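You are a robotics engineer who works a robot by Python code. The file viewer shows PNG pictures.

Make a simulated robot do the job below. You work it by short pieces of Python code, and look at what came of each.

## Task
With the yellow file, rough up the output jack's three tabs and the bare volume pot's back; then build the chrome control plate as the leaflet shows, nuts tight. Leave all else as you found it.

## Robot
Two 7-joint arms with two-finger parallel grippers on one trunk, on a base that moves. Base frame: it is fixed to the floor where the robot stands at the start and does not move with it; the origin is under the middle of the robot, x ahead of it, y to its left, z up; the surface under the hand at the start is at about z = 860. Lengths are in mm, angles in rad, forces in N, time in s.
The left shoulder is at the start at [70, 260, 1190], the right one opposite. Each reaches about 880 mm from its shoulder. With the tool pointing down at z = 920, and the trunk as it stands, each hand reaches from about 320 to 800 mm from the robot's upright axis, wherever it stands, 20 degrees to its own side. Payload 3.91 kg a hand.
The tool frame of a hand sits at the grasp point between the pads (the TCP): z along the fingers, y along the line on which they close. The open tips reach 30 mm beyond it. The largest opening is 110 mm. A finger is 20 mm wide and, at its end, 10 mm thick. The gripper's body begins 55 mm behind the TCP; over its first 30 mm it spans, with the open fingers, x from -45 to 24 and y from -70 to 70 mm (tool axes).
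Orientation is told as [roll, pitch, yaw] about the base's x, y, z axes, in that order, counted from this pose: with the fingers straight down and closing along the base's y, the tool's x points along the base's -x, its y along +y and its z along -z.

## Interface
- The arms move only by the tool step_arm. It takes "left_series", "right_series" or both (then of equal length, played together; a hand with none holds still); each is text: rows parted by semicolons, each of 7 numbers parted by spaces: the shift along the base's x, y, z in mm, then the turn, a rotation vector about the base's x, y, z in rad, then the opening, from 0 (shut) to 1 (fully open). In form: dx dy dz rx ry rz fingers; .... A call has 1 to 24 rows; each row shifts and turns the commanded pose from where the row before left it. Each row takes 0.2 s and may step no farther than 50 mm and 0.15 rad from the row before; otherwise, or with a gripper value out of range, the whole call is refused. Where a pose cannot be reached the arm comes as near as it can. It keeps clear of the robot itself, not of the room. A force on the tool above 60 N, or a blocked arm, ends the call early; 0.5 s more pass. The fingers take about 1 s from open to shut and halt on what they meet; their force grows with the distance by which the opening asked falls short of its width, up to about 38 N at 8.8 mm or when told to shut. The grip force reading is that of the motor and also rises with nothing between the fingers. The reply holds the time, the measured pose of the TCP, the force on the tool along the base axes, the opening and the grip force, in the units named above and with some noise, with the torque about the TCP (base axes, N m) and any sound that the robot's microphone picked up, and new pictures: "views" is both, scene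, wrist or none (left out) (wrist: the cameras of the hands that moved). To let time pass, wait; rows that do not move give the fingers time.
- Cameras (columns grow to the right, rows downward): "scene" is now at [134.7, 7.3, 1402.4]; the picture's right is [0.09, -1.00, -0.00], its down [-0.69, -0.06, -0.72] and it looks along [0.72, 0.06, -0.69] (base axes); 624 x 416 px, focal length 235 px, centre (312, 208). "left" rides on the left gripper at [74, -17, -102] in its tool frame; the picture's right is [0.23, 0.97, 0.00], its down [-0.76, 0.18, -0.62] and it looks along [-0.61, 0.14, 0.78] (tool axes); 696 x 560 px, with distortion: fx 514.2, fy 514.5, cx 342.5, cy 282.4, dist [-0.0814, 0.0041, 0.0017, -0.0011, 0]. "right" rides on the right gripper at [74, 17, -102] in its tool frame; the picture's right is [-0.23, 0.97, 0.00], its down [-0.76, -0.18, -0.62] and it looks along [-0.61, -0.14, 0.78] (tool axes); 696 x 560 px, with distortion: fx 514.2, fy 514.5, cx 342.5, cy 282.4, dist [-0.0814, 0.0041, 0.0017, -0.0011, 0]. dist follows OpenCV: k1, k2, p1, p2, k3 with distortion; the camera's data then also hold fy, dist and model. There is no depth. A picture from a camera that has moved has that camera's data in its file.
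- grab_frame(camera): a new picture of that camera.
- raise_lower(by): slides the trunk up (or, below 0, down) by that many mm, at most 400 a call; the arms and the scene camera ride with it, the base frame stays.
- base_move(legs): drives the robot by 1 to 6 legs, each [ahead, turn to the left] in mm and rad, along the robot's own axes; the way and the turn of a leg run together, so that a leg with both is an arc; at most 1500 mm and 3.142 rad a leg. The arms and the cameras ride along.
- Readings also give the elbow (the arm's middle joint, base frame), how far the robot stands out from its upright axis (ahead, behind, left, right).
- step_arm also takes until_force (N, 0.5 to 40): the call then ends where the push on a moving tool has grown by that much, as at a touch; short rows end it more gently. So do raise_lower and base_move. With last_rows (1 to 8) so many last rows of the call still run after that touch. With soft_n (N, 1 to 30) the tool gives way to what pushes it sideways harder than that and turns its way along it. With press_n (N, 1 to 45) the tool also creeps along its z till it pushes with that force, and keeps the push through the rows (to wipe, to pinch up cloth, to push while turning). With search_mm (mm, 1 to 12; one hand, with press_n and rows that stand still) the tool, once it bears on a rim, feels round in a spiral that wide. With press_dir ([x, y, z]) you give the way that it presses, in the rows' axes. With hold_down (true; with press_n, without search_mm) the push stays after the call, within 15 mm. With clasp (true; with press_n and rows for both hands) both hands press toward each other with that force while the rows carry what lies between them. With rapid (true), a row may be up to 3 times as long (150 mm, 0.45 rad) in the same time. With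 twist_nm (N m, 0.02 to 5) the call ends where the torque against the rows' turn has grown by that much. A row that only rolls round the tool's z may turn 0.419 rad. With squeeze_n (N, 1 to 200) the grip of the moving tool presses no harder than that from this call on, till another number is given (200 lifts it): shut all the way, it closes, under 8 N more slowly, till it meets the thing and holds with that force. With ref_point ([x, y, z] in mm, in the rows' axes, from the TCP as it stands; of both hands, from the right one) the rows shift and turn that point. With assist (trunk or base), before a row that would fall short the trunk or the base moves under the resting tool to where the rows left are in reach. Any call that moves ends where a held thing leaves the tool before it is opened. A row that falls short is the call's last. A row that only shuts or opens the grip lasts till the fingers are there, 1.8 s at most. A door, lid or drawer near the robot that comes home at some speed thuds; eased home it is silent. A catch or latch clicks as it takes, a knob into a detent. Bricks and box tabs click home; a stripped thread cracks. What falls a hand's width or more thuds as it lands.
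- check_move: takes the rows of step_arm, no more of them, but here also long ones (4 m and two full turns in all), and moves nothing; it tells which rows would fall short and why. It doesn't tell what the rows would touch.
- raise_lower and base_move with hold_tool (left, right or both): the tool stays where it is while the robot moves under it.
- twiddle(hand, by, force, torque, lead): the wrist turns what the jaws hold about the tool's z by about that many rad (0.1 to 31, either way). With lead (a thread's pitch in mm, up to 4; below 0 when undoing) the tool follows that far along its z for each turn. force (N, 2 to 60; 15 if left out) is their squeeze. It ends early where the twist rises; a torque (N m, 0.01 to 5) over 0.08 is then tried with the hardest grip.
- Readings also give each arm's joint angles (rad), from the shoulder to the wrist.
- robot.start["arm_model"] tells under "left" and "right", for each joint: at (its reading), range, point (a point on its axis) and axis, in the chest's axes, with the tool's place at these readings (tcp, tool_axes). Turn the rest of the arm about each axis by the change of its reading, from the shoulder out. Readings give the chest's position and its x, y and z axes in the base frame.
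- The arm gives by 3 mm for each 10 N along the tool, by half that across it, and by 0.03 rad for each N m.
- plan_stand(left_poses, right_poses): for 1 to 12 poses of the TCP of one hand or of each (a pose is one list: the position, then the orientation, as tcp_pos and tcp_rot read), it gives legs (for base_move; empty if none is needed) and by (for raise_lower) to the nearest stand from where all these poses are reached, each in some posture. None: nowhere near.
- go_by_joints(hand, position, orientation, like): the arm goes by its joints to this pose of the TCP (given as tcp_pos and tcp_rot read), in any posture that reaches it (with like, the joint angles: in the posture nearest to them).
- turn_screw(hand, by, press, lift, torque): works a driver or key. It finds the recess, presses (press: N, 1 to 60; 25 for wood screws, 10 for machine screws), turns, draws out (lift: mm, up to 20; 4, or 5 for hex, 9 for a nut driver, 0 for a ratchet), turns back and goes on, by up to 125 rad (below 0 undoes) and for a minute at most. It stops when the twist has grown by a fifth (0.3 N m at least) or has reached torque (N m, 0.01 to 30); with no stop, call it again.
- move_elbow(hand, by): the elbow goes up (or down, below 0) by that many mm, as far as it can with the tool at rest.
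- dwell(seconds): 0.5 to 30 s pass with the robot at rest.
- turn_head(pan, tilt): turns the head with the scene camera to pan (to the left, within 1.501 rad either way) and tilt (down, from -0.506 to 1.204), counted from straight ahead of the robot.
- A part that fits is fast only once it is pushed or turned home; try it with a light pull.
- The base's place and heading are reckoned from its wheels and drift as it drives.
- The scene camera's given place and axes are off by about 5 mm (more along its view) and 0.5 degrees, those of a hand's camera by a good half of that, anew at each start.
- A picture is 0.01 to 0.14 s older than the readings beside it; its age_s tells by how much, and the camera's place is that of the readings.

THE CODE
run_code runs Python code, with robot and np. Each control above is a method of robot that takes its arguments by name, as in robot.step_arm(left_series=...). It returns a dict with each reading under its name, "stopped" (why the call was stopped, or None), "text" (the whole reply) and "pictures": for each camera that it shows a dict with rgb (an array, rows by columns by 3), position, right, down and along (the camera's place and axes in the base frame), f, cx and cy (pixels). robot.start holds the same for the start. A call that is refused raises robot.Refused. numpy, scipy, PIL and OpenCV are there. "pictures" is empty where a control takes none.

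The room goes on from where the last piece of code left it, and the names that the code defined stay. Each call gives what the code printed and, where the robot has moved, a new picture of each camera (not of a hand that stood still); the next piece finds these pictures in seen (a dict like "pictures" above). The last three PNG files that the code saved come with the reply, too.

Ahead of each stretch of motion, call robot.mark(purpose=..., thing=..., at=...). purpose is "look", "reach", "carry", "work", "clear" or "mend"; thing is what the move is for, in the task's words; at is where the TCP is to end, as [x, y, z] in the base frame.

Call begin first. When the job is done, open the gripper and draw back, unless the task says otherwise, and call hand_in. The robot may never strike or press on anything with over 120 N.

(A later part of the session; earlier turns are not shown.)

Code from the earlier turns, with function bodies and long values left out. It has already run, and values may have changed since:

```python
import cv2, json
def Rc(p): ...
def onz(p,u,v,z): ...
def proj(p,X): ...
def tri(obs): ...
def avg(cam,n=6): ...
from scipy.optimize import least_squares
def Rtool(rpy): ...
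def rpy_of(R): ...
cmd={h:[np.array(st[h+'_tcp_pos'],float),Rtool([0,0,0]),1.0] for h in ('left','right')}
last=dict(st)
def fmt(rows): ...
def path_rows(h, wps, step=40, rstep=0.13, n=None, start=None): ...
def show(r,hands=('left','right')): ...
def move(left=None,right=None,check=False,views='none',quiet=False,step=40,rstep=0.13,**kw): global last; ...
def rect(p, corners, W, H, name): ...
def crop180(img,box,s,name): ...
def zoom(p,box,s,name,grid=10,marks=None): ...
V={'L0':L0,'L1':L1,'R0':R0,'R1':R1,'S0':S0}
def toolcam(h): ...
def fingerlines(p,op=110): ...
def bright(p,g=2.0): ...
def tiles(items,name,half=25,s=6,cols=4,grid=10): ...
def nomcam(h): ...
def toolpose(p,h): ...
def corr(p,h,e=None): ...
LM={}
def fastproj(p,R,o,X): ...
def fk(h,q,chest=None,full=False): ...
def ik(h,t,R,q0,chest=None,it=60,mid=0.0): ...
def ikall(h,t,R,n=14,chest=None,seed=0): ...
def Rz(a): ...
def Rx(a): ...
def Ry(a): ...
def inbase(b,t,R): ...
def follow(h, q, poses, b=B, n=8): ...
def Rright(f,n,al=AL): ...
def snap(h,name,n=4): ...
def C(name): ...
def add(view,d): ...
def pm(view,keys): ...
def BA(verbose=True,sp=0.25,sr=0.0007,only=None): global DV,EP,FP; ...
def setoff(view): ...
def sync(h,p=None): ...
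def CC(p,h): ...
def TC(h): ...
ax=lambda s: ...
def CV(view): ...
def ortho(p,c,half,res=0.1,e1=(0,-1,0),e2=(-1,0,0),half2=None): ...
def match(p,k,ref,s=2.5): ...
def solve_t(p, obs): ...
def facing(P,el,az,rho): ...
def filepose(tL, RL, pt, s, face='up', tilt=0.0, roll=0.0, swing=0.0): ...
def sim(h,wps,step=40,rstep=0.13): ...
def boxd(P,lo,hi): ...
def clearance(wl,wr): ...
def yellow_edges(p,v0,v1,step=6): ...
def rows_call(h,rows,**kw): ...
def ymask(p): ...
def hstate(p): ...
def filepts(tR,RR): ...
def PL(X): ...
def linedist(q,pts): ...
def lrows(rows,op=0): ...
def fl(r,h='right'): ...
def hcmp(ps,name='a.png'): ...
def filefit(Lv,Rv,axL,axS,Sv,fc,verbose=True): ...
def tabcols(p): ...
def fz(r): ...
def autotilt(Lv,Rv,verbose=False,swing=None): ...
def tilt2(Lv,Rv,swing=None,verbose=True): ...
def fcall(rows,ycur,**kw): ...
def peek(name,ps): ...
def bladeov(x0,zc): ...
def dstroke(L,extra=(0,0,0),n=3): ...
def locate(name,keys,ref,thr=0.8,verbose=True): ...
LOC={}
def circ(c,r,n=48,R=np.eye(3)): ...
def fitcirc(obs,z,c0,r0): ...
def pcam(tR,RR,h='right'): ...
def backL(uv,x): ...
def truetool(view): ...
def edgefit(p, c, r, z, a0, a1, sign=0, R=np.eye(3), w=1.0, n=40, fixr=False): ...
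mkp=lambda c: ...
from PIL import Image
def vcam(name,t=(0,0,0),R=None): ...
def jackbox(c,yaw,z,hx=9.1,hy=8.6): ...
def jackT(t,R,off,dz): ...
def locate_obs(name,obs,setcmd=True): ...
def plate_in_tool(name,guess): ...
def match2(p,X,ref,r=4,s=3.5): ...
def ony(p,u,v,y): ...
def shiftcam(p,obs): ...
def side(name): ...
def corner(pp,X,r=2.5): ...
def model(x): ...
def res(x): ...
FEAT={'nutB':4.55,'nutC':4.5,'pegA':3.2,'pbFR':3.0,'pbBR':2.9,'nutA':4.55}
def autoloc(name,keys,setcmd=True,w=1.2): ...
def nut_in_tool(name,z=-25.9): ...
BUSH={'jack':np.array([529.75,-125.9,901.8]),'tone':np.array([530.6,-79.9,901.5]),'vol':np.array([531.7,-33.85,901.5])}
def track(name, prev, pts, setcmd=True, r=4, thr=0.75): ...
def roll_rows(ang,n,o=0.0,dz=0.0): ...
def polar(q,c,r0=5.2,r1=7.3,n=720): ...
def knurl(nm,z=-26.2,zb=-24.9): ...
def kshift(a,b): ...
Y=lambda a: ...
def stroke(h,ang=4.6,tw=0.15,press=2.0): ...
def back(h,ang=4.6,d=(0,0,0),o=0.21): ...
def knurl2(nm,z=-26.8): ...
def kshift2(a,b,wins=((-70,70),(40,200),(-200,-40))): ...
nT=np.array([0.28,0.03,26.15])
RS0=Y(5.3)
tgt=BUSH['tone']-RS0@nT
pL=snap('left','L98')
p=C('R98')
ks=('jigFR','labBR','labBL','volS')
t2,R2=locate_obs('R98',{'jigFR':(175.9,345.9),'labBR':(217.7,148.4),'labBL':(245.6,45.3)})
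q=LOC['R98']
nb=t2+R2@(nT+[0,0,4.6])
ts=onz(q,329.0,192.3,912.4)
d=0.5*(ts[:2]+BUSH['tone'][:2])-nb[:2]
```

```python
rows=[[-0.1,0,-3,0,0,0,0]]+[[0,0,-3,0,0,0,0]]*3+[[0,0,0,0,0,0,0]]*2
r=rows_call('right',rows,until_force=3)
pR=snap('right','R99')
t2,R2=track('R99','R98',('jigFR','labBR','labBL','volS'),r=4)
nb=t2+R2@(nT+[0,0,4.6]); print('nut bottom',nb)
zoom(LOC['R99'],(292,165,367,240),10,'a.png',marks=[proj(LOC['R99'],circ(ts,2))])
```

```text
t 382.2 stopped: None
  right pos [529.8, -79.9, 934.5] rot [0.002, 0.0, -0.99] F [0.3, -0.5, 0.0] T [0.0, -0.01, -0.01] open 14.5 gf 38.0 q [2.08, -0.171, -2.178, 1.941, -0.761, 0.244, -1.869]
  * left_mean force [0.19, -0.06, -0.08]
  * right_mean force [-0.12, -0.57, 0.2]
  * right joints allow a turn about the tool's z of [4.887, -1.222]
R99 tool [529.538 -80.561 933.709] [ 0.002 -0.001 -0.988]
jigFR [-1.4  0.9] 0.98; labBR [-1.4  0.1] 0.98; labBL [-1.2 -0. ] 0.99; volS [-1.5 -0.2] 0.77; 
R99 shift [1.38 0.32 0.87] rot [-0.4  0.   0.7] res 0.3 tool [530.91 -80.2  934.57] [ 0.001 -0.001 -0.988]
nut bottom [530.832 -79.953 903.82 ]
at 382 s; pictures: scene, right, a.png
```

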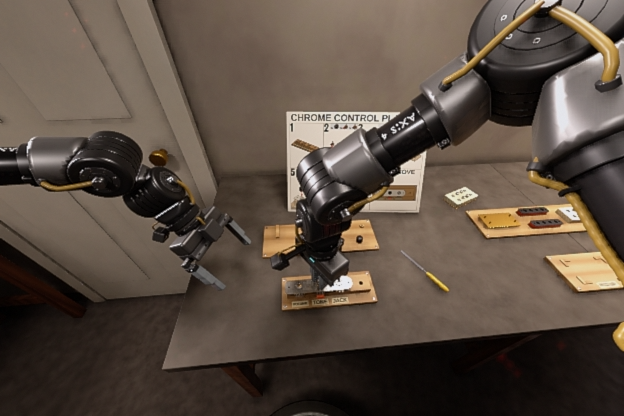

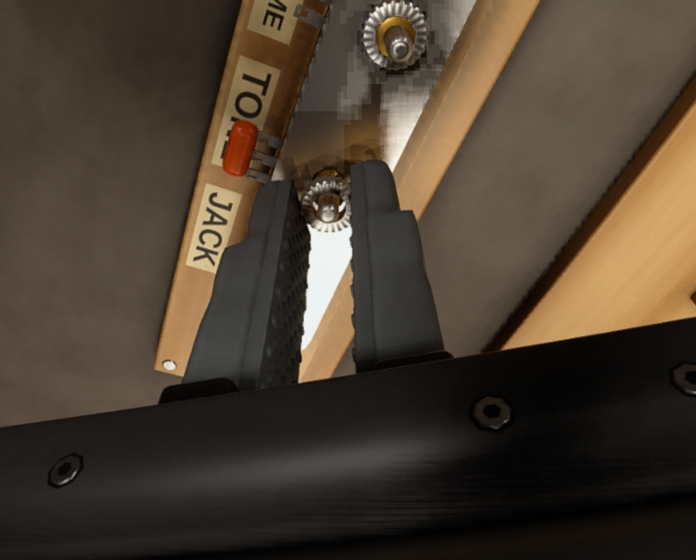

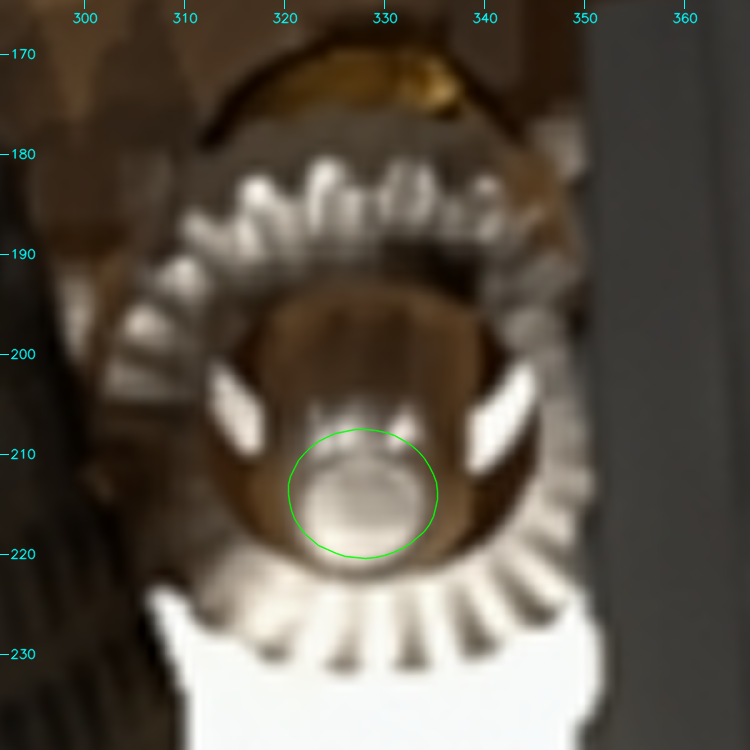

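```python
r=rows_call('right',[[-0.1,0,-1.0,0,0,0,0]]+[[0,0,0,0,0,0,0]]*7,press_n=2.5)
pR=snap('right','R100'); pL=snap('left','L100')
t2,R2=track('R100','R98',('jigFR','labBR','labBL','volS'),r=4)
nb=t2+R2@(nT+[0,0,4.6]); print('nut bottom',nb)
zoom(LOC['R100'],(292,165,367,245),10,'a.png',marks=[proj(LOC['R100'],circ(ts,2))])
zoom(pL,(290,255,370,335),9,'b.png')
```

```text
t 384.2 stopped: None
  right pos [531.0, -79.7, 929.1] rot [0.004, 0.002, -0.989] F [0.8, 2.2, 2.9] T [0.08, -0.1, -0.02] open 14.5 gf 37.9 q [2.07, -0.171, -2.183, 1.941, -0.759, 0.23, -1.869]
  * left_mean force [0.37, -0.31, 0.03]
  * right_mean force [0.03, 0.52, 0.41]
  * right joints allow a turn about the tool's z of [4.887, -1.222]
R100 tool [530.896 -81.07  929.552] [ 0.005  0.002 -0.989]
L100 tool [585.925 120.516 962.687] [ 0.004 -0.549 -1.955]
jigFR [ 0.1 -0. ] 0.98; labBR [ 0.1 -0.5] 0.97; labBL [ 0.3 -0.6] 0.99; volS [ 0.6 -0.8] 0.68; 
R100 shift [-0.13  0.76  0.54] rot [-0.2 -0.   0.7] res 0.3 tool [530.74 -80.27 930.08] [ 0.005  0.002 -0.989]
nut bottom [530.699 -79.888 899.332]
at 384 s; pictures: scene, right, a.png, b.png
```

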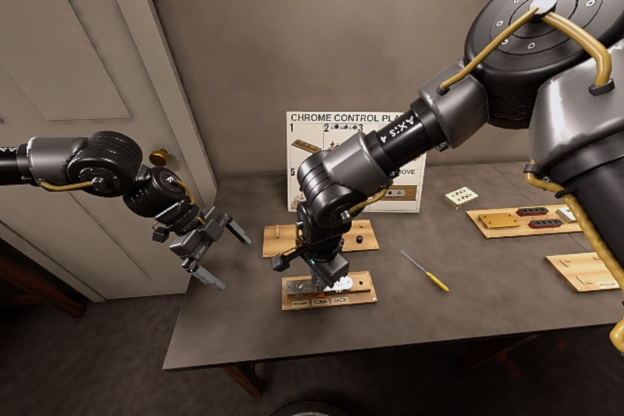

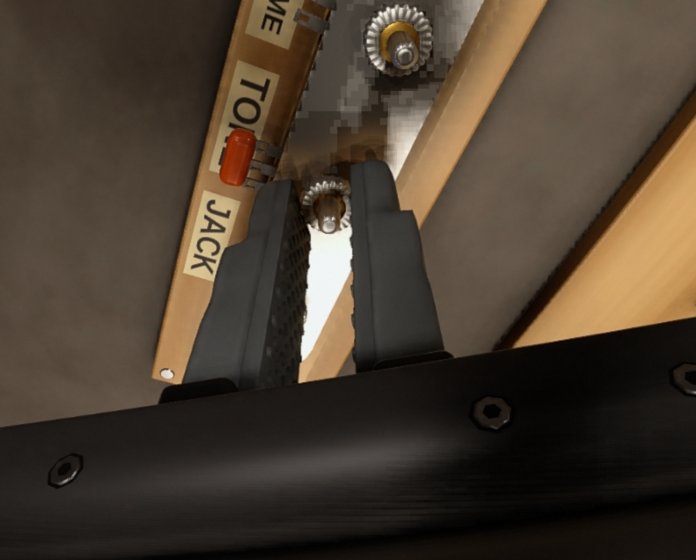

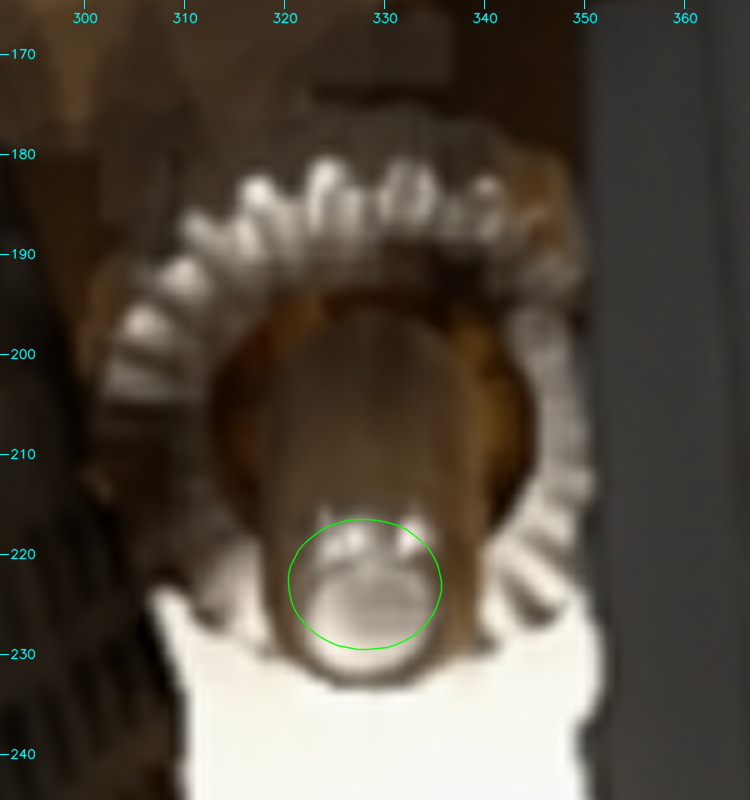

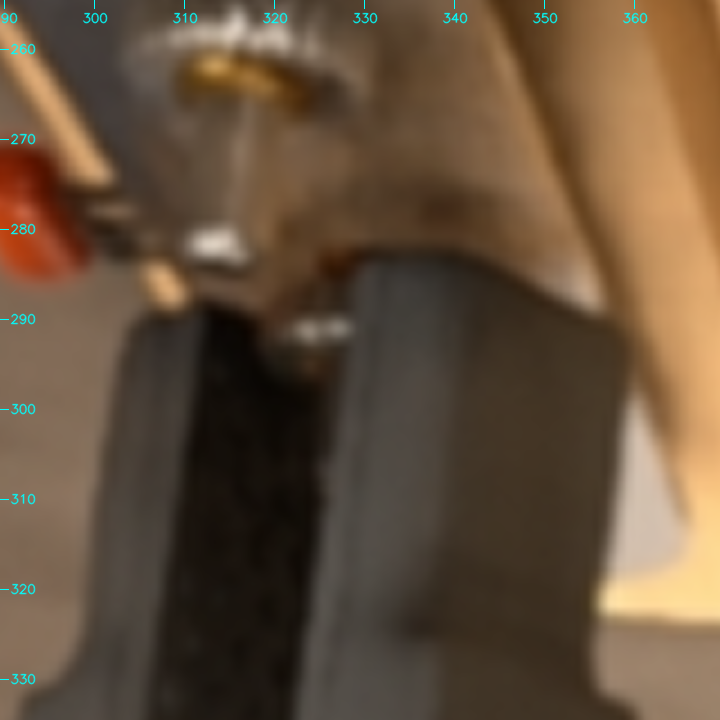

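```python
robot.mark(purpose='work',thing='nut on the tone pot',at=[530.6,-79.9,927.6])
TK=('jigFR','labBR','labBL','volS')
for i,nm in enumerate(('R101','R102')):
    r=stroke('right',4.55,press=1.5)
    if r['stopped']: break
    dz=0.6 if i==0 else float(np.clip(928.4-t2[2]+0.6+0.6,0,2))
    r=back('right',4.55,d=(0,0,dz))
    snap('right',nm)
    t2,R2=track(nm,'R100',TK,r=4)
    print(dz,t2+R2@[0,0,28]); cur=nm
    if not 927.4<t2[2]<930.2: break
zoom(LOC[cur],(292,165,367,245),10,'a.png')
```

```text
t 387.1 stopped: None
  right pos [531.1, -79.5, 928.6] rot [0.007, -0.004, 0.74] F [-0.5, 2.8, 0.9] T [0.09, 0.04, 0.02] open 14.5 gf 37.6 q [1.719, -0.033, -1.735, 1.885, -1.356, 0.089, 2.546]
  * right joints allow a turn about the tool's z of [0.349, -5.76]
t 391.2 stopped: None
  right pos [530.4, -79.7, 928.6] rot [-0.001, 0.001, -0.987] F [0.2, 0.2, 0.5] T [0.02, 0.04, 0.02] open 14.9 gf 38.3 q [2.037, -0.155, -2.142, 1.932, -0.822, 0.227, -1.888]
  * left_mean force [0.36, 0.29, -0.26]
  * right_mean force [0.23, -0.01, 0.03]
  * right joints allow a turn about the tool's z of [4.887, -1.222]
R101 tool [530.085 -80.653 929.064] [-0.002  0.001 -0.986]
jigFR [-0.7 -0.2] 0.97; labBR [-0.7 -0.3] 0.98; labBL [-0.7 -0.4] 1.0; volS [-0.9 -0.5] 0.96; 
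R101 shift [0.77 0.57 0.41] rot [ 0.2  0.4 -0.2] res 0.2 tool [530.87 -80.1  929.47] [-0.002  0.001 -0.986]
0.6 [530.815 -80.095 901.473]
t 394.1 stopped: None
  right pos [529.6, -80.2, 928.6] rot [0.001, -0.008, 0.735] F [1.6, 3.4, 2.2] T [0.08, -0.07, -0.01] open 14.9 gf 38.1 q [1.696, -0.031, -1.707, 1.887, -1.393, 0.07, 2.552]
  * right joints allow a turn about the tool's z of [0.349, -5.76]
t 397.9 stopped: None
  right pos [529.6, -79.7, 928.1] rot [0.005, -0.002, -0.986] F [1.7, 0.8, 0.8] T [0.01, 0.0, 0.0] open 14.6 gf 38.0 q [2.028, -0.155, -2.14, 1.934, -0.827, 0.213, -1.887]
  * left_mean force [-0.24, -0.09, -0.24]
  * right_mean force [0.28, 0.11, -0.05]
  * right joints allow a turn about the tool's z of [4.887, -1.222]
R102 tool [529.747 -80.673 927.525] [ 0.002 -0.002 -0.985]
jigFR [-0.5 -0.4] 0.99; labBR [-0.4 -0.7] 0.99; labBL [-0.4 -0.7] 1.0; volS [-1.1 -0.8] 0.95; 
R102 shift [0.63 1.05 0.85] rot [ 1.8  1.1 -1. ] res 0.8 tool [530.44 -79.73 928.38] [ 0.003 -0.    -0.986]
0.12754759420915884 [530.503 -79.698 900.377]
at 398 s; pictures: scene, a.png
```

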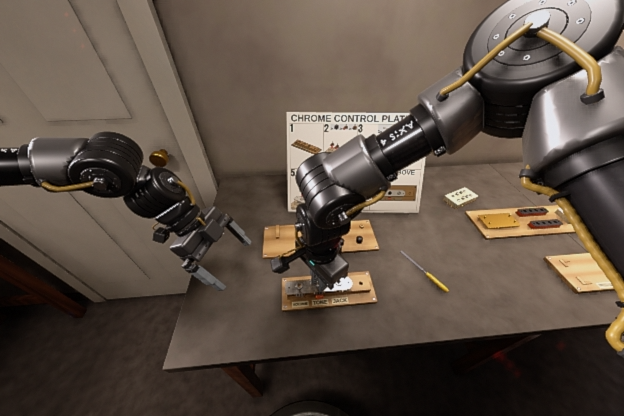

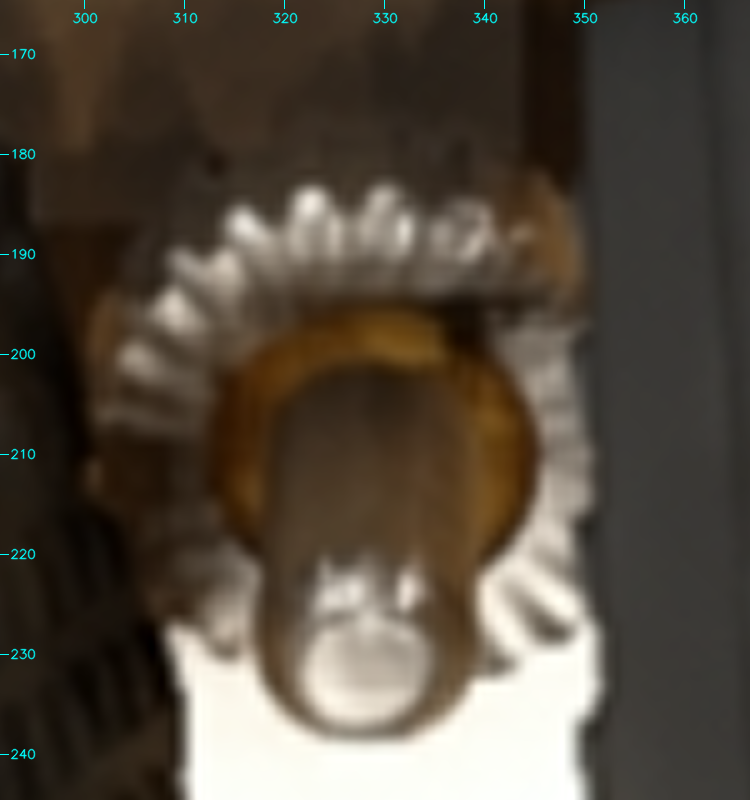

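```python
for i,nm in enumerate(('R103','R104','R105')):
    r=stroke('right',4.55,press=1.5)
    if r['stopped']: break
    goal=928.3 if i<2 else 927.7
    dz=float(np.clip(goal-t2[2]+1.15,0,2))
    r=back('right',4.55,d=(0,0,dz))
    snap('right',nm)
    t2,R2=track(nm,'R100',TK,r=4)
    print(dz,t2+R2@[0,0,28]); cur=nm
    if not 927.3<t2[2]<929.2: break
zoom(LOC[cur],(292,165,367,245),10,'a.png')
pL=snap('left','L105'); zoom(pL,(290,255,370,335),9,'b.png')
```

```text
t 401.0 stopped: None
  right pos [529.4, -80.3, 926.7] rot [-0.003, 0.0, 0.737] F [1.7, 0.0, 1.8] T [-0.06, -0.08, 0.0] open 14.6 gf 38.3 q [1.688, -0.038, -1.709, 1.878, -1.4, 0.068, 2.548]
  * right joints allow a turn about the tool's z of [0.349, -5.76]
t 405.2 stopped: None
  right pos [529.7, -79.9, 928.2] rot [0.002, 0.001, -0.991] F [0.7, 0.3, 0.3] T [0.0, -0.02, 0.02] open 14.3 gf 37.8 q [2.033, -0.157, -2.147, 1.934, -0.819, 0.218, -1.881]
  * left_mean force [-0.29, -0.12, 0.06]
  * right_mean force [0.31, -0.02, 0.06]
  * right joints allow a turn about the tool's z of [4.887, -1.222]
R103 tool [529.95  -80.819 927.627] [ 0.003 -0.001 -0.991]
jigFR [-0.5  1.1] 0.98; labBR [-0.5  0.2] 0.98; labBL [-0.4 -0. ] 1.0; volS [-1.2 -0.2] 0.96; 
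R103 shift [0.71 0.55 1.51] rot [ 1.   0.9 -0.9] res 0.7 tool [530.72 -80.33 929.13] [ 0.003  0.    -0.992]
1.0735204580555773 [530.771 -80.289 901.134]
t 408.1 stopped: None
  right pos [530.1, -79.6, 927.8] rot [0.001, -0.008, 0.742] F [1.2, 3.2, -0.3] T [0.1, -0.02, 0.0] open 14.3 gf 38.3 q [1.691, -0.031, -1.71, 1.881, -1.391, 0.066, 2.541]
  * right joints allow a turn about the tool's z of [0.349, -5.76]
t 411.9 stopped: None
  right pos [530.5, -80.7, 926.2] rot [0.002, -0.005, -0.986] F [0.1, -1.1, -0.6] T [0.01, 0.02, -0.01] open 15.2 gf 38.0 q [2.033, -0.159, -2.149, 1.932, -0.82, 0.216, -1.887]
  * left_mean force [0.23, -0.09, -0.22]
  * right_mean force [-0.12, -0.07, 0.06]
  * right joints allow a turn about the tool's z of [4.887, -1.222]
R104 tool [529.987 -79.867 926.7  ] [ 0.003 -0.004 -0.986]
jigFR [-0.8  2.7] 0.99; labBR [-0.7  1.5] 0.98; labBL [-0.6  1.3] 1.0; volS [-1.5  1. ] 0.92; 
R104 shift [ 0.97 -0.59  1.87] rot [ 1.   0.8 -0.5] res 0.8 tool [531.   -80.51 928.56] [ 0.003 -0.002 -0.987]
0.3163514537830223 [531.105 -80.515 900.565]
t 414.8 stopped: None
  right pos [531.6, -79.2, 926.6] rot [0.0, -0.003, 0.74] F [0.0, 2.6, 3.0] T [0.09, 0.01, 0.0] open 15.2 gf 38.1 q [1.689, -0.035, -1.71, 1.874, -1.395, 0.068, 2.539]
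  * right joints allow a turn about the tool's z of [0.349, -5.76]
t 419.1 stopped: None
  right pos [530.2, -81.2, 925.6] rot [0.002, 0.0, -0.992] F [-1.3, -0.3, 1.2] T [0.02, 0.03, 0.01] open 14.5 gf 38.4 q [2.033, -0.159, -2.152, 1.93, -0.815, 0.218, -1.883]
  * left_mean force [-0.11, -0.17, 0.18]
  * right_mean force [-0.4, -0.13, 0.51]
  * right joints allow a turn about the tool's z of [4.887, -1.222]
R105 tool [530.623 -81.644 924.633] [ 0.001 -0.002 -0.988]
jigFR [0.1 1.3] 0.95; labBR [-0.  -0.2] 0.98; labBL [-0.  -0.6] 1.0; volS [-1.  -0.8] 0.93; 
R105 shift [0.3  1.36 2.28] rot [ 1.   0.9 -1.7] res 0.5 tool [530.99 -80.38 926.9 ] [ 0.    -0.001 -0.99 ]
0.2853805638485709 [531.013 -80.388 898.902]
L105 tool [585.813 120.136 962.745] [ 0.004 -0.549 -1.955]
at 419 s; pictures: scene, a.png, b.png
```

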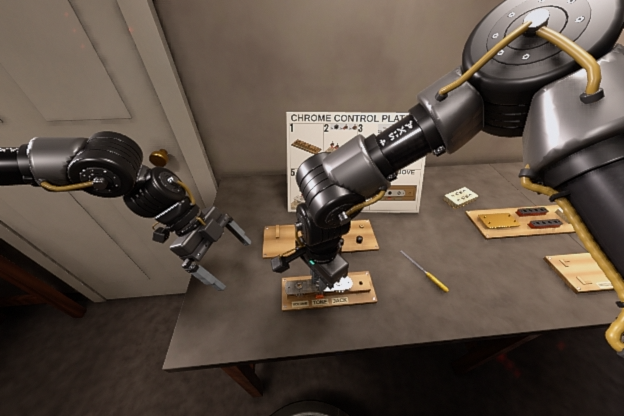

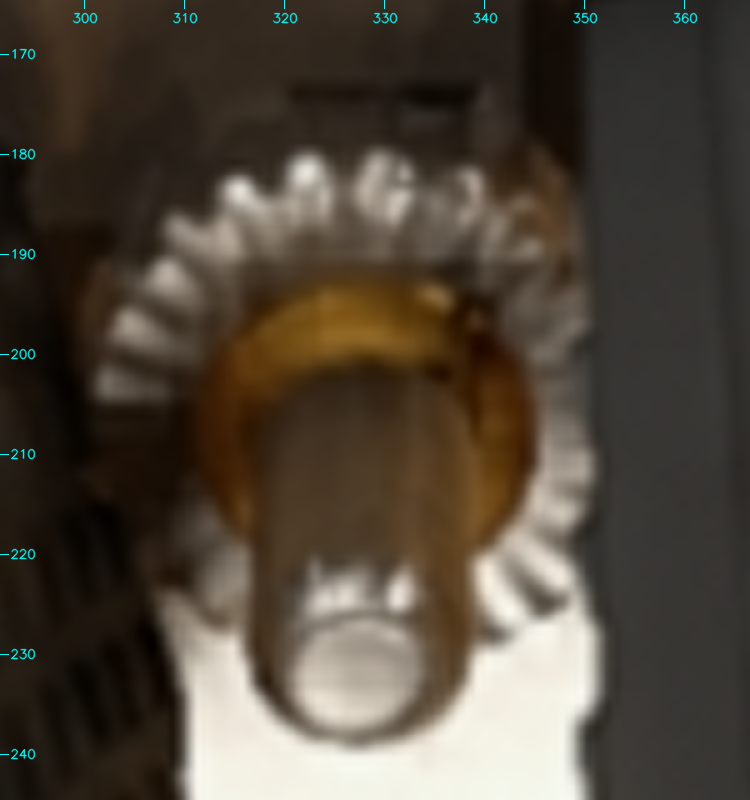

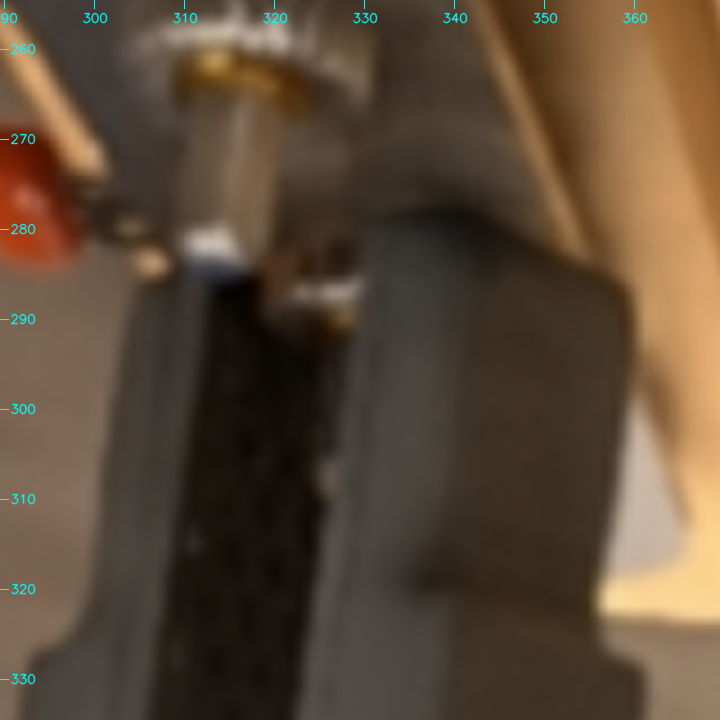

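```python
y0=last['right_joint angles'][6]
r=rows_call('right',roll_rows(4.2,20),twist_nm=0.15)
print('turned',last['right_joint angles'][6]-y0)
pR=snap('right','R106')
Image.fromarray(np.hstack([zoom(V[n],(292,165,367,245),7,None) for n in ('R105','R106')])).save('a.png')
```

```text
t 422.1 stopped: stopped in row 11 (right hand): the torque grew by the amount asked; the commanded pose is now the measured one
  right pos [530.1, -80.9, 925.6] rot [0.0, -0.01, -3.043] F [-1.1, -0.6, -0.6] T [-0.02, 0.06, -0.02] open 14.5 gf 38.5 q [1.897, -0.091, -1.974, 1.904, -1.059, 0.18, 0.105]
  * right joints allow a turn about the tool's z of [2.967, -3.142]
  * stopped in row 11 (right hand) the torque grew by the amount asked; the commanded pose is now the measured one
turned 1.988
R106 tool [529.271 -80.441 926.377] [-0.    -0.008 -3.043]
at 422 s; pictures: scene, right, a.png
```

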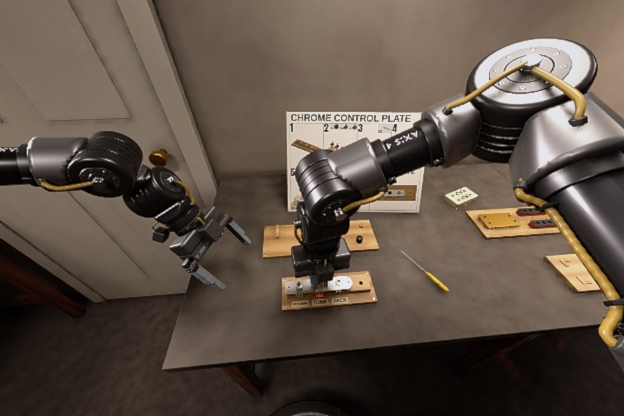

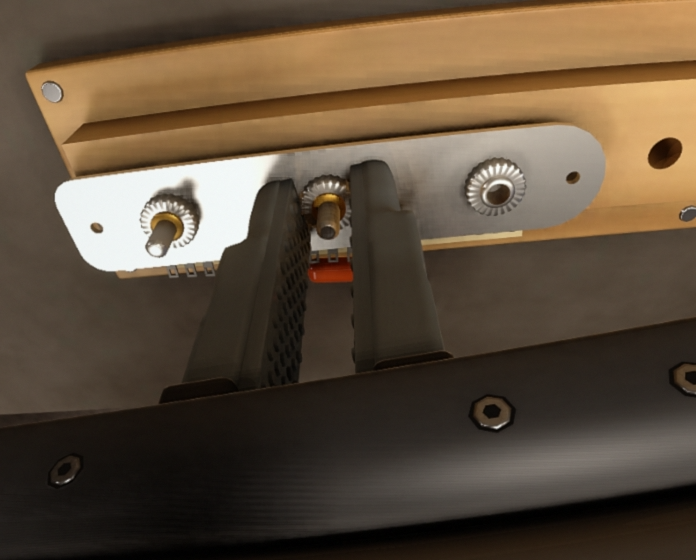

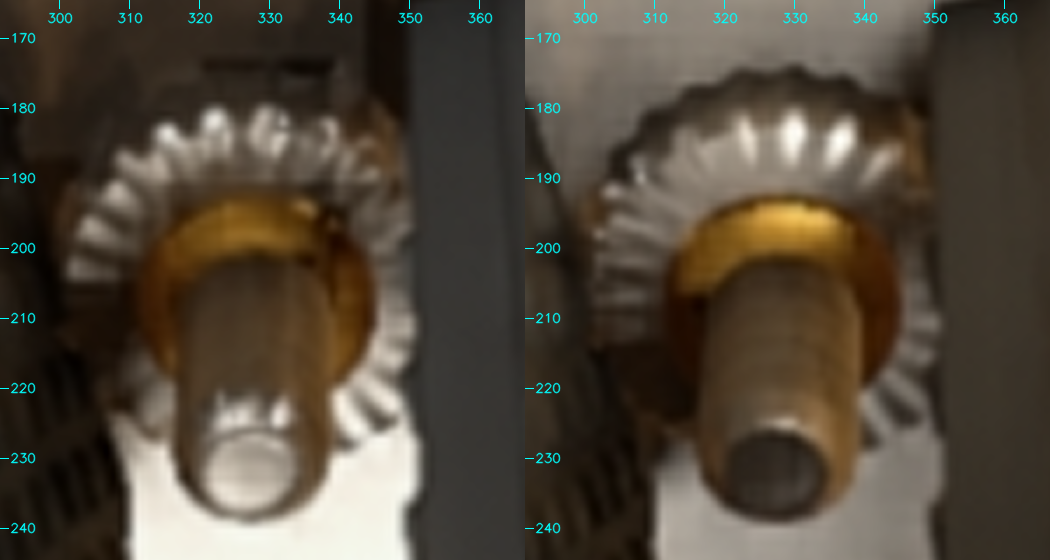

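```python
done=['R106']
for nm in ('R107','R108','R109','R110'):
    r=rows_call('right',roll_rows(0.22,4),twist_nm=0.42)
    snap('right',nm); done.append(nm)
    if r['stopped']: break
Image.fromarray(np.hstack([zoom(V[n],(297,168,360,245),4.5,None) for n in done])).save('a.png')
Image.fromarray(np.vstack([zoom(bright(V[n],1.3),(297,170,360,196),10,None) for n in done])).save('b.png')
```

```text
t 423.2 stopped: None
  right pos [530.3, -80.7, 926.0] rot [-0.001, -0.011, 3.031] F [-0.8, -1.0, 0.8] T [0.0, 0.0, 0.08] open 14.5 gf 38.1 q [1.881, -0.082, -1.951, 1.901, -1.087, 0.175, 0.305]
  * right joints allow a turn about the tool's z of [2.618, -3.491]
R107 tool [529.997 -80.258 926.546] [-0.001 -0.012  3.032]
t 424.4 stopped: None
  right pos [530.1, -80.7, 925.7] rot [0.001, -0.007, 2.804] F [-0.1, 0.5, -0.7] T [0.11, 0.02, 0.15] open 14.5 gf 38.2 q [1.862, -0.075, -1.929, 1.902, -1.117, 0.161, 0.529]
  * right joints allow a turn about the tool's z of [2.443, -3.665]
R108 tool [529.048 -80.149 925.641] [-0.    -0.006  2.804]
t 425.5 stopped: None
  right pos [530.2, -80.7, 925.6] rot [-0.001, -0.007, 2.587] F [1.0, -0.3, 0.0] T [-0.01, -0.02, 0.16] open 14.5 gf 38.0 q [1.859, -0.072, -1.925, 1.902, -1.117, 0.161, 0.744]
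  * right joints allow a turn about the tool's z of [2.269, -3.84]
R109 tool [529.724 -80.802 926.307] [-0.003 -0.011  2.587]
t 426.5 stopped: None
  right pos [530.4, -80.8, 925.6] rot [-0.001, -0.011, 2.374] F [-1.1, 1.2, 0.7] T [0.05, 0.01, 0.14] open 14.4 gf 38.0 q [1.841, -0.065, -1.904, 1.901, -1.145, 0.15, 0.951]
  * right joints allow a turn about the tool's z of [2.094, -4.014]
R110 tool [531.496 -78.968 925.955] [ 0.001 -0.01   2.373]
at 427 s; pictures: scene, right, a.png, b.png
```

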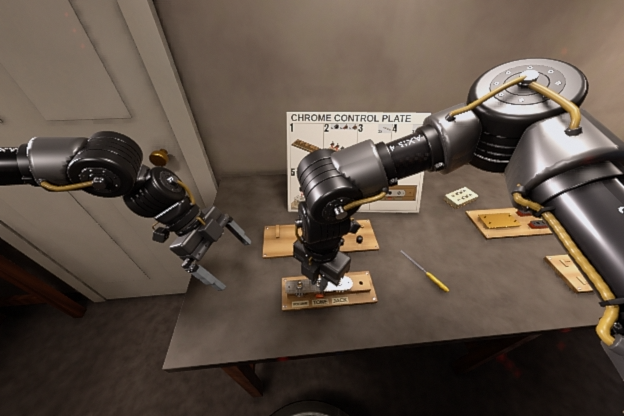

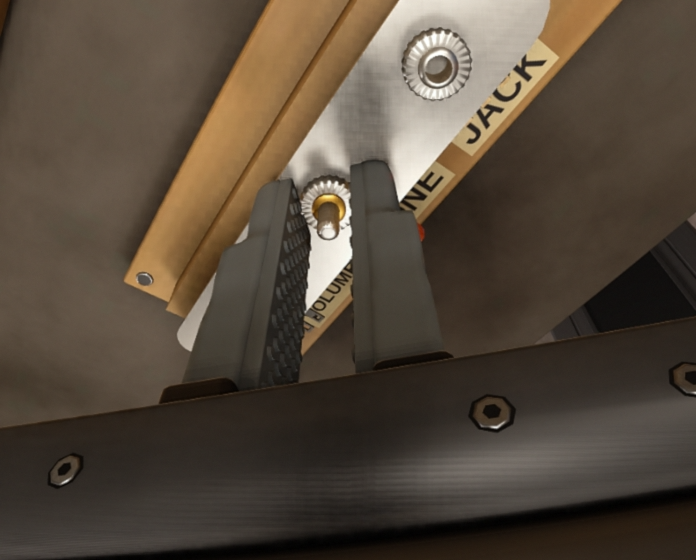

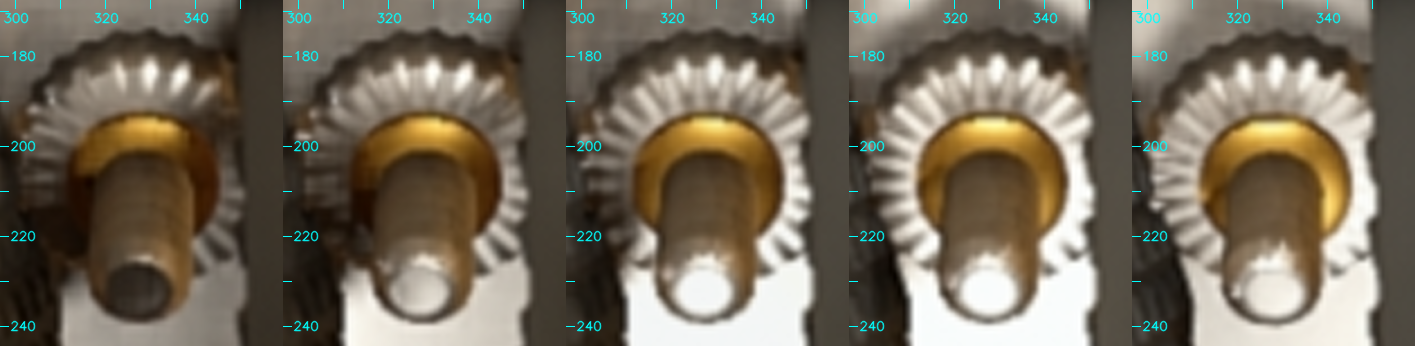

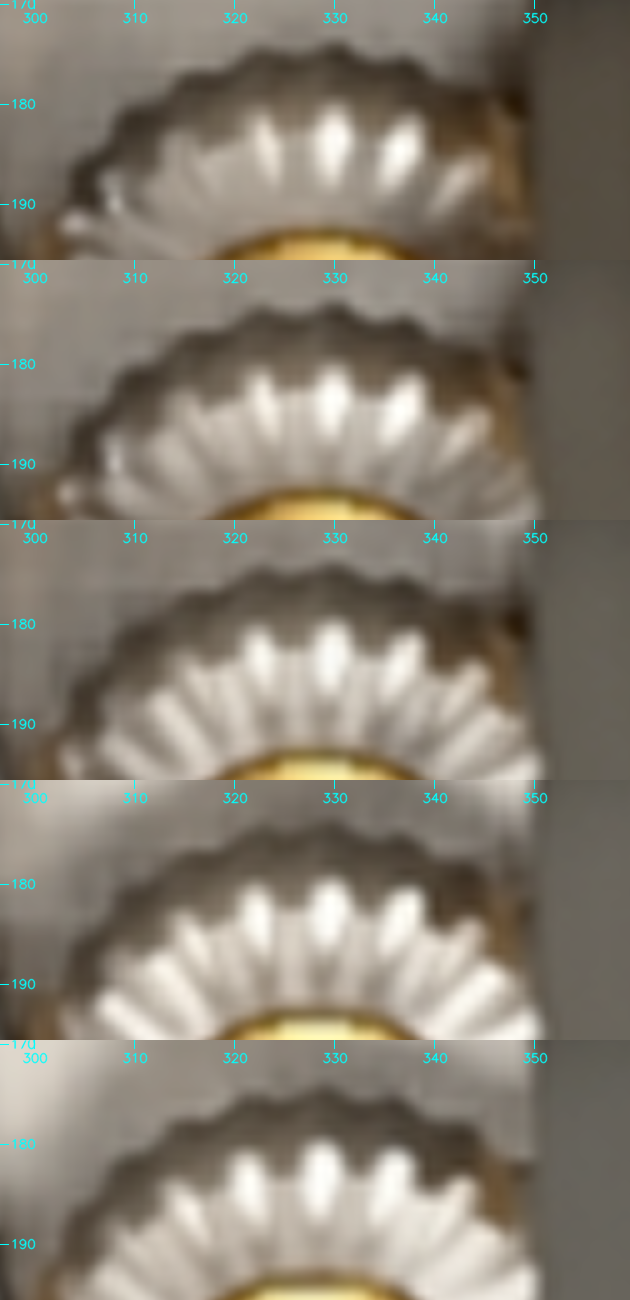

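```python
def tooth(nm,row=183,u0=318,u1=341):
    g=V[nm]['rgb'].astype(float).mean(2)[row-2:row+3].mean(0); u=np.arange(u0,u1); s=g[u]-g[u].mean()
    return -np.angle(np.sum(s*np.hanning(len(u))*np.exp(-2j*np.pi*(u-329)/7.3)))/(2*np.pi)*0.262
done=['R110']; print([round(tooth(n),3) for n in ('R106','R107','R108','R109','R110')])
for nm in ('R111','R112','R113'):
    r=rows_call('right',roll_rows(0.22,4),twist_nm=0.3)
    snap('right',nm); s=(tooth(done[-1])-tooth(nm)+0.03)%0.262-0.03; print('slip',round(s,3)); done.append(nm)
    if r['stopped'] or s>0.12: break
Image.fromarray(np.vstack([zoom(bright(V[n],1.3),(297,170,360,196),10,None) for n in done])).save('b.png')
```

```text
[np.float64(0.029), np.float64(0.027), np.float64(0.026), np.float64(0.017), np.float64(-0.014)]
t 427.6 stopped: None
  right pos [530.6, -81.0, 925.8] rot [0.001, -0.012, 2.154] F [-1.0, 2.3, -1.0] T [0.04, -0.01, 0.21] open 14.4 gf 38.0 q [1.826, -0.058, -1.881, 1.899, -1.171, 0.143, 1.162]
  * right joints allow a turn about the tool's z of [1.745, -4.363]
R111 tool [530.404 -80.501 926.391] [-0.    -0.011  2.154]
slip 0.034
t 428.9 stopped: None
  right pos [530.6, -80.9, 925.7] rot [0.002, -0.008, 1.934] F [-0.5, -0.3, -0.4] T [0.0, 0.03, 0.21] open 14.4 gf 37.9 q [1.808, -0.056, -1.861, 1.895, -1.201, 0.134, 1.379]
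  * right joints allow a turn about the tool's z of [1.571, -4.538]
R112 tool [530.437 -79.437 926.739] [ 0.    -0.01   1.933]
slip 0.032
t 430.0 stopped: None
  right pos [530.5, -81.0, 925.8] rot [0.002, -0.006, 1.72] F [-0.3, -0.5, 0.5] T [0.03, 0.04, 0.26] open 14.5 gf 38.3 q [1.794, -0.052, -1.841, 1.895, -1.229, 0.124, 1.592]
  * right joints allow a turn about the tool's z of [1.396, -4.712]
R113 tool [529.471 -80.066 926.617] [ 0.002 -0.006  1.72 ]
slip 0.036
at 430 s; pictures: scene, right, b.png
```

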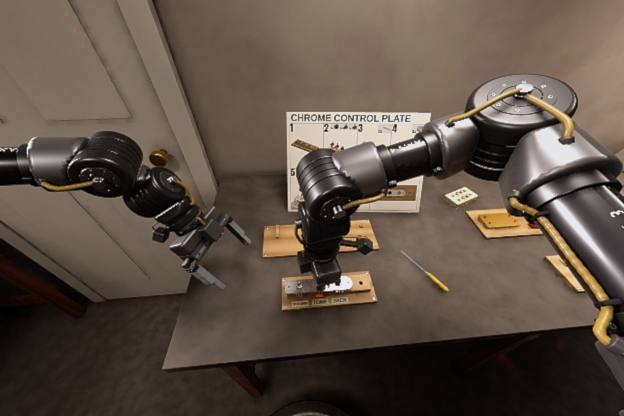

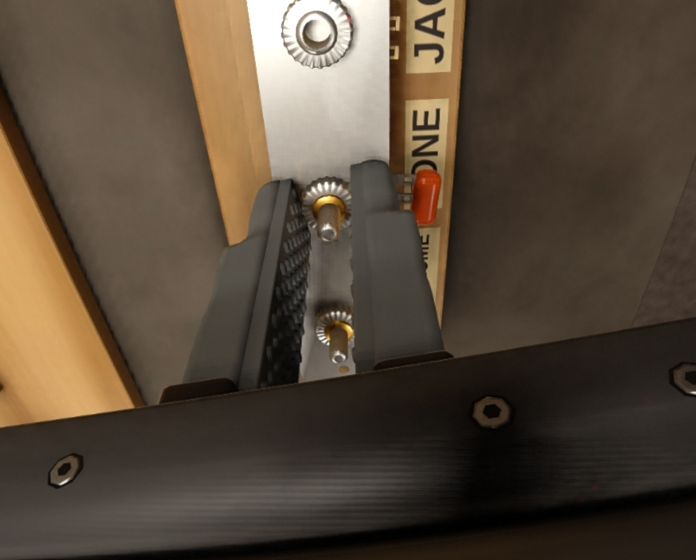

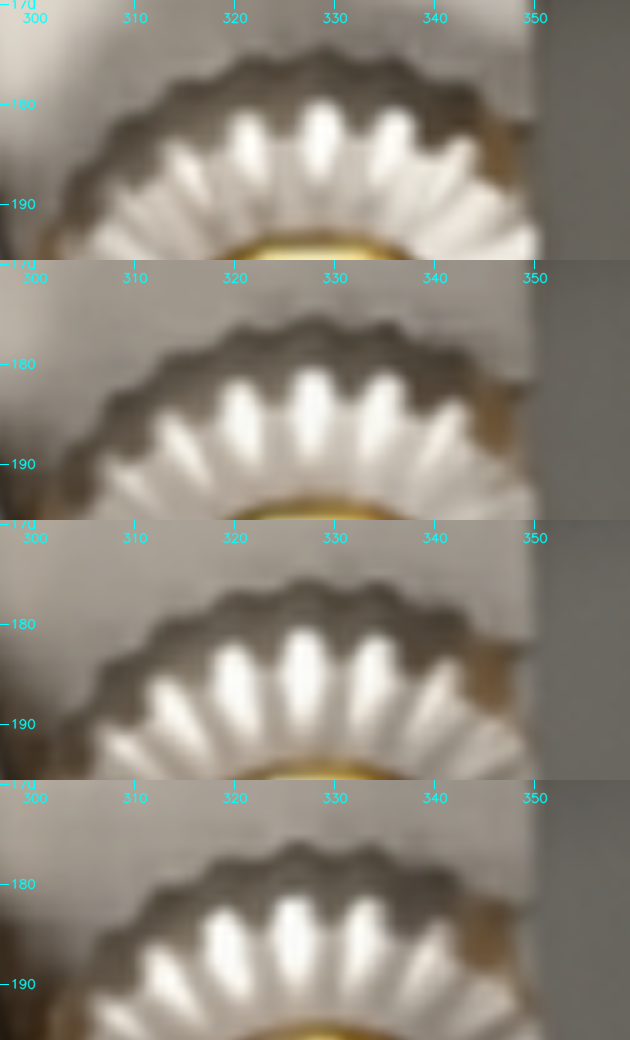

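```python
done=['R113']
for nm in ('R114','R115','R116'):
    r=rows_call('right',roll_rows(0.22,4),twist_nm=0.25)
    snap('right',nm); s=(tooth(done[-1],row=185)-tooth(nm,row=185)+0.03)%0.262-0.03; print('slip',round(s,3)); done.append(nm)
    if r['stopped'] or s>0.09: break
Image.fromarray(np.vstack([zoom(bright(V[n],1.3),(297,170,360,198),10,None) for n in done])).save('b.png')
```

```text
t 431.2 stopped: None
  right pos [530.6, -80.8, 925.7] rot [0.003, -0.004, 1.491] F [0.3, 0.9, -0.6] T [0.01, 0.02, 0.16] open 14.7 gf 38.1 q [1.817, -0.058, -1.861, 1.897, -1.201, 0.14, 1.824]
  * right joints allow a turn about the tool's z of [1.222, -4.887]
R114 tool [530.773 -79.359 926.235] [ 0.002 -0.005  1.492]
slip 0.167
at 431 s; pictures: scene, right, b.png
```

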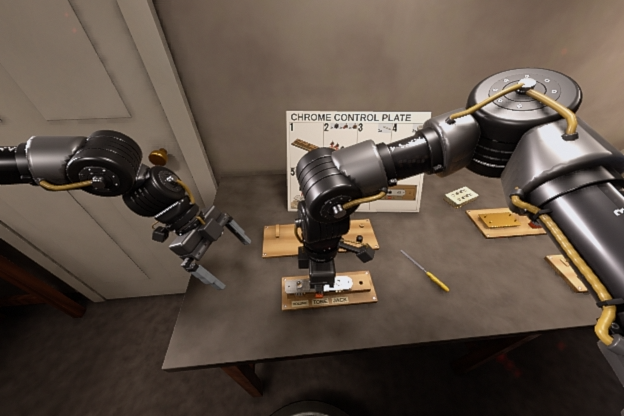

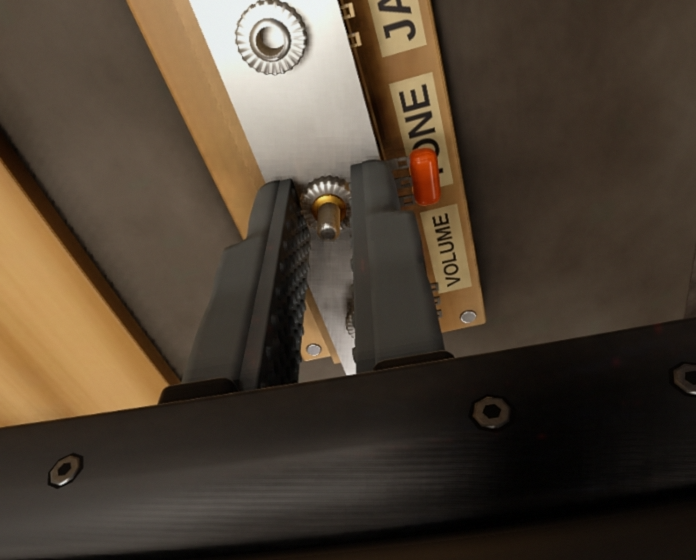

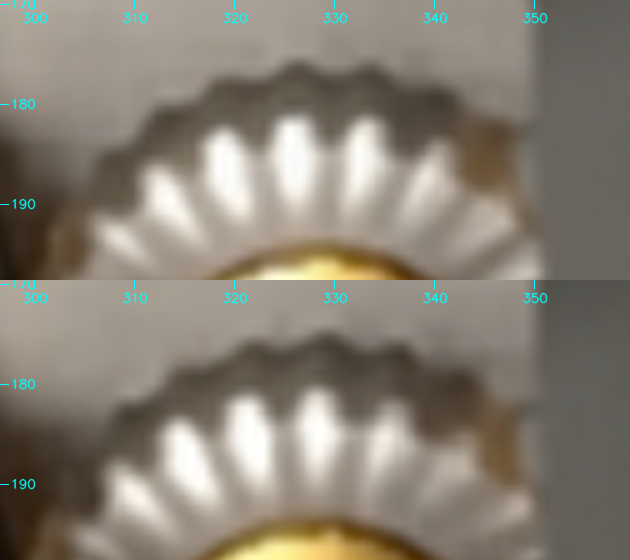

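```python
from scipy.spatial import ConvexHull
def knobpts(c,R_,H,f):
    P=[circ([c[0],c[1],870],R_,64)]
    for a in np.linspace(0,np.pi/2,6): P.append(circ([c[0],c[1],870+H-f+f*np.sin(a)],R_-f+f*np.cos(a),64))
    return np.vstack(P)
def hull(q,P):
    U=fastproj(q,Rc(q),np.array(q['position']),P); return U[ConvexHull(U).vertices],ConvexHull(U).equations
def outline(q,c):
    # dark-to-light edge along rays from the knob's middle
    u0=proj(q,[c[0],c[1],879])[0]; g=cv2.GaussianBlur(q['rgb'][...,0].astype(np.float32),(0,0),0.7); pts=[]
    U,E=hull(q,knobpts(c,9.3,17,2))
    for a in np.linspace(0,2*np.pi,72,endpoint=False):
        d=np.array([np.cos(a),np.sin(a)]); den=E[:,:2]@d; s0=np.min(np.where(den>1e-6,-(E[:,:2]@u0+E[:,2])/np.maximum(den,1e-6),1e9))
        ss=np.arange(s0-9,s0+9,0.2); X=(u0+ss[:,None]*d).astype(np.float32)
        v=cv2.remap(g,X[None,:,0],X[None,:,1],cv2.INTER_CUBIC)[0]; dv=np.gradient(np.log(v+25)); k=np.argmax(dv)
        if dv[k]>0.03: pts.append(X[k])
    return np.array(pts)
KN={}
for nm,c0,views in (('k1',(668,-165),('L63','L64','L66','L67','L61x')),('k2',(665,-213),('L63','L64','L54','L55','L75','L76'))):
    views=[v for v in views if v in LOC]; c=np.array(c0,float)
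    for it in range(3):
        O={v:outline(LOC[v],c) for v in views}
        def res(x):
            return np.concatenate([(O[v]@hull(LOC[v],knobpts(x[:2],*x[2:]))[1][:,:2].T+hull(LOC[v],knobpts(x[:2],*x[2:]))[1][:,2]).max(1) for v in views])
        f=least_squares(res,np.r_[c,9.3,17,2],loss='cauchy',f_scale=0.6); c=f.x[:2]
    KN[nm]=f.x; print(nm,f.x.round(2),np.median(np.abs(f.fun)).round(2))
items=[]
for nm,views in (('k1',('L63','L64','L66')),('k2',('L64','L55','L76'))):
    for v in views:
        U,_=hull(LOC[v],knobpts(KN[nm][:2],*KN[nm][2:])); b=dict(LOC[v]); items.append((bright(b,2.0),U.mean(0),[np.vstack([U,U[:1]])]))
tiles(items,'a.png',half=55,s=3.5,cols=3,grid=20)
```

```text
k1 [ 660.23 -159.17    8.87   15.69   -0.26] 0.42
k2 [ 661.72 -213.01    9.05   18.      3.84] 0.36
at 431 s; pictures: a.png
```

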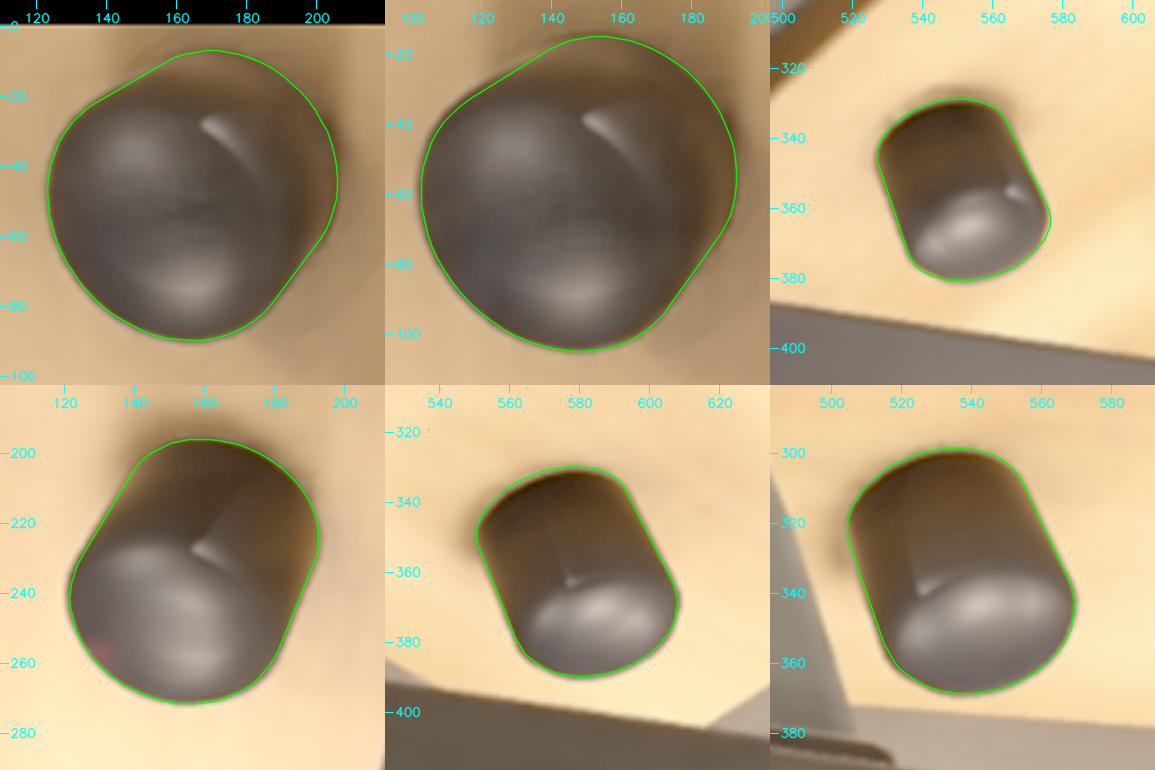

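```python
k2=KN['k2'][:2]; RK=Y(2.5)
cmd['right']=[np.array([530.7,-80.0,926.6]),Rtool([0.002,-0.004,1.491]),0.0]
robot.mark(purpose='clear',thing='nut on the tone pot',at=[530.7,-80,948])
r=move(right=[(None,None,0.22)],quiet=True)
robot.mark(purpose='reach',thing='first knob',at=[k2[0],k2[1],925])
r=move(right=[([530.7,-80,948],Y(1.6),0.22,2),([560,-110,956],Y(1.85),0.24),([648,-200,948],Y(2.4),0.27),([k2[0],k2[1],936],RK,0.27,1),([k2[0],k2[1],925],RK,0.27,1),(None,None,None,2)],rstep=0.145)
pR=snap('right','R117'); pL=snap('left','L117')
LM['pegB']=np.array([716.1,-189.3,880.63]); LM['pegC']=np.array([715.1,-234.3,880.63]); FEAT['pegB']=FEAT['pegC']=3.2
zoom(pL,(270,220,390,340),8,'a.png')
t2,R2=autoloc('R117',['pbFR','pbBR','pegB','pegC'])
```

```text
t 434.4 stopped: None
  right pos [660.8, -212.8, 923.6] rot [-0.004, -0.007, 2.491] F [0.5, 0.3, -0.1] T [0.0, 0.03, -0.03] open 29.9 gf 0.1 q [1.866, 0.11, -2.133, 1.51, -1.052, 0.33, 0.284]
  * left_mean force [0.12, -0.29, -0.19]
  * right_mean force [-0.02, 0.13, -0.13]
  * right joints allow a turn about the tool's z of [2.793, -3.491]
R117 tool [ 660.356 -211.313  924.358] [-0.002 -0.007  2.491]
L117 tool [585.827 120.136 962.738] [ 0.004 -0.549 -1.955]
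pbFR [0.04 0.61] 2.85 0.09; pegB [-0.66 -0.43] 3.72 0.15; 
R117 shift [-0.05 -0.6  -0.03] rot [-0.  0.  0.] res 0.0 tool [ 660.31 -211.91  924.33] [-0.002 -0.007  2.491]
at 434 s; pictures: scene, right, a.png
```

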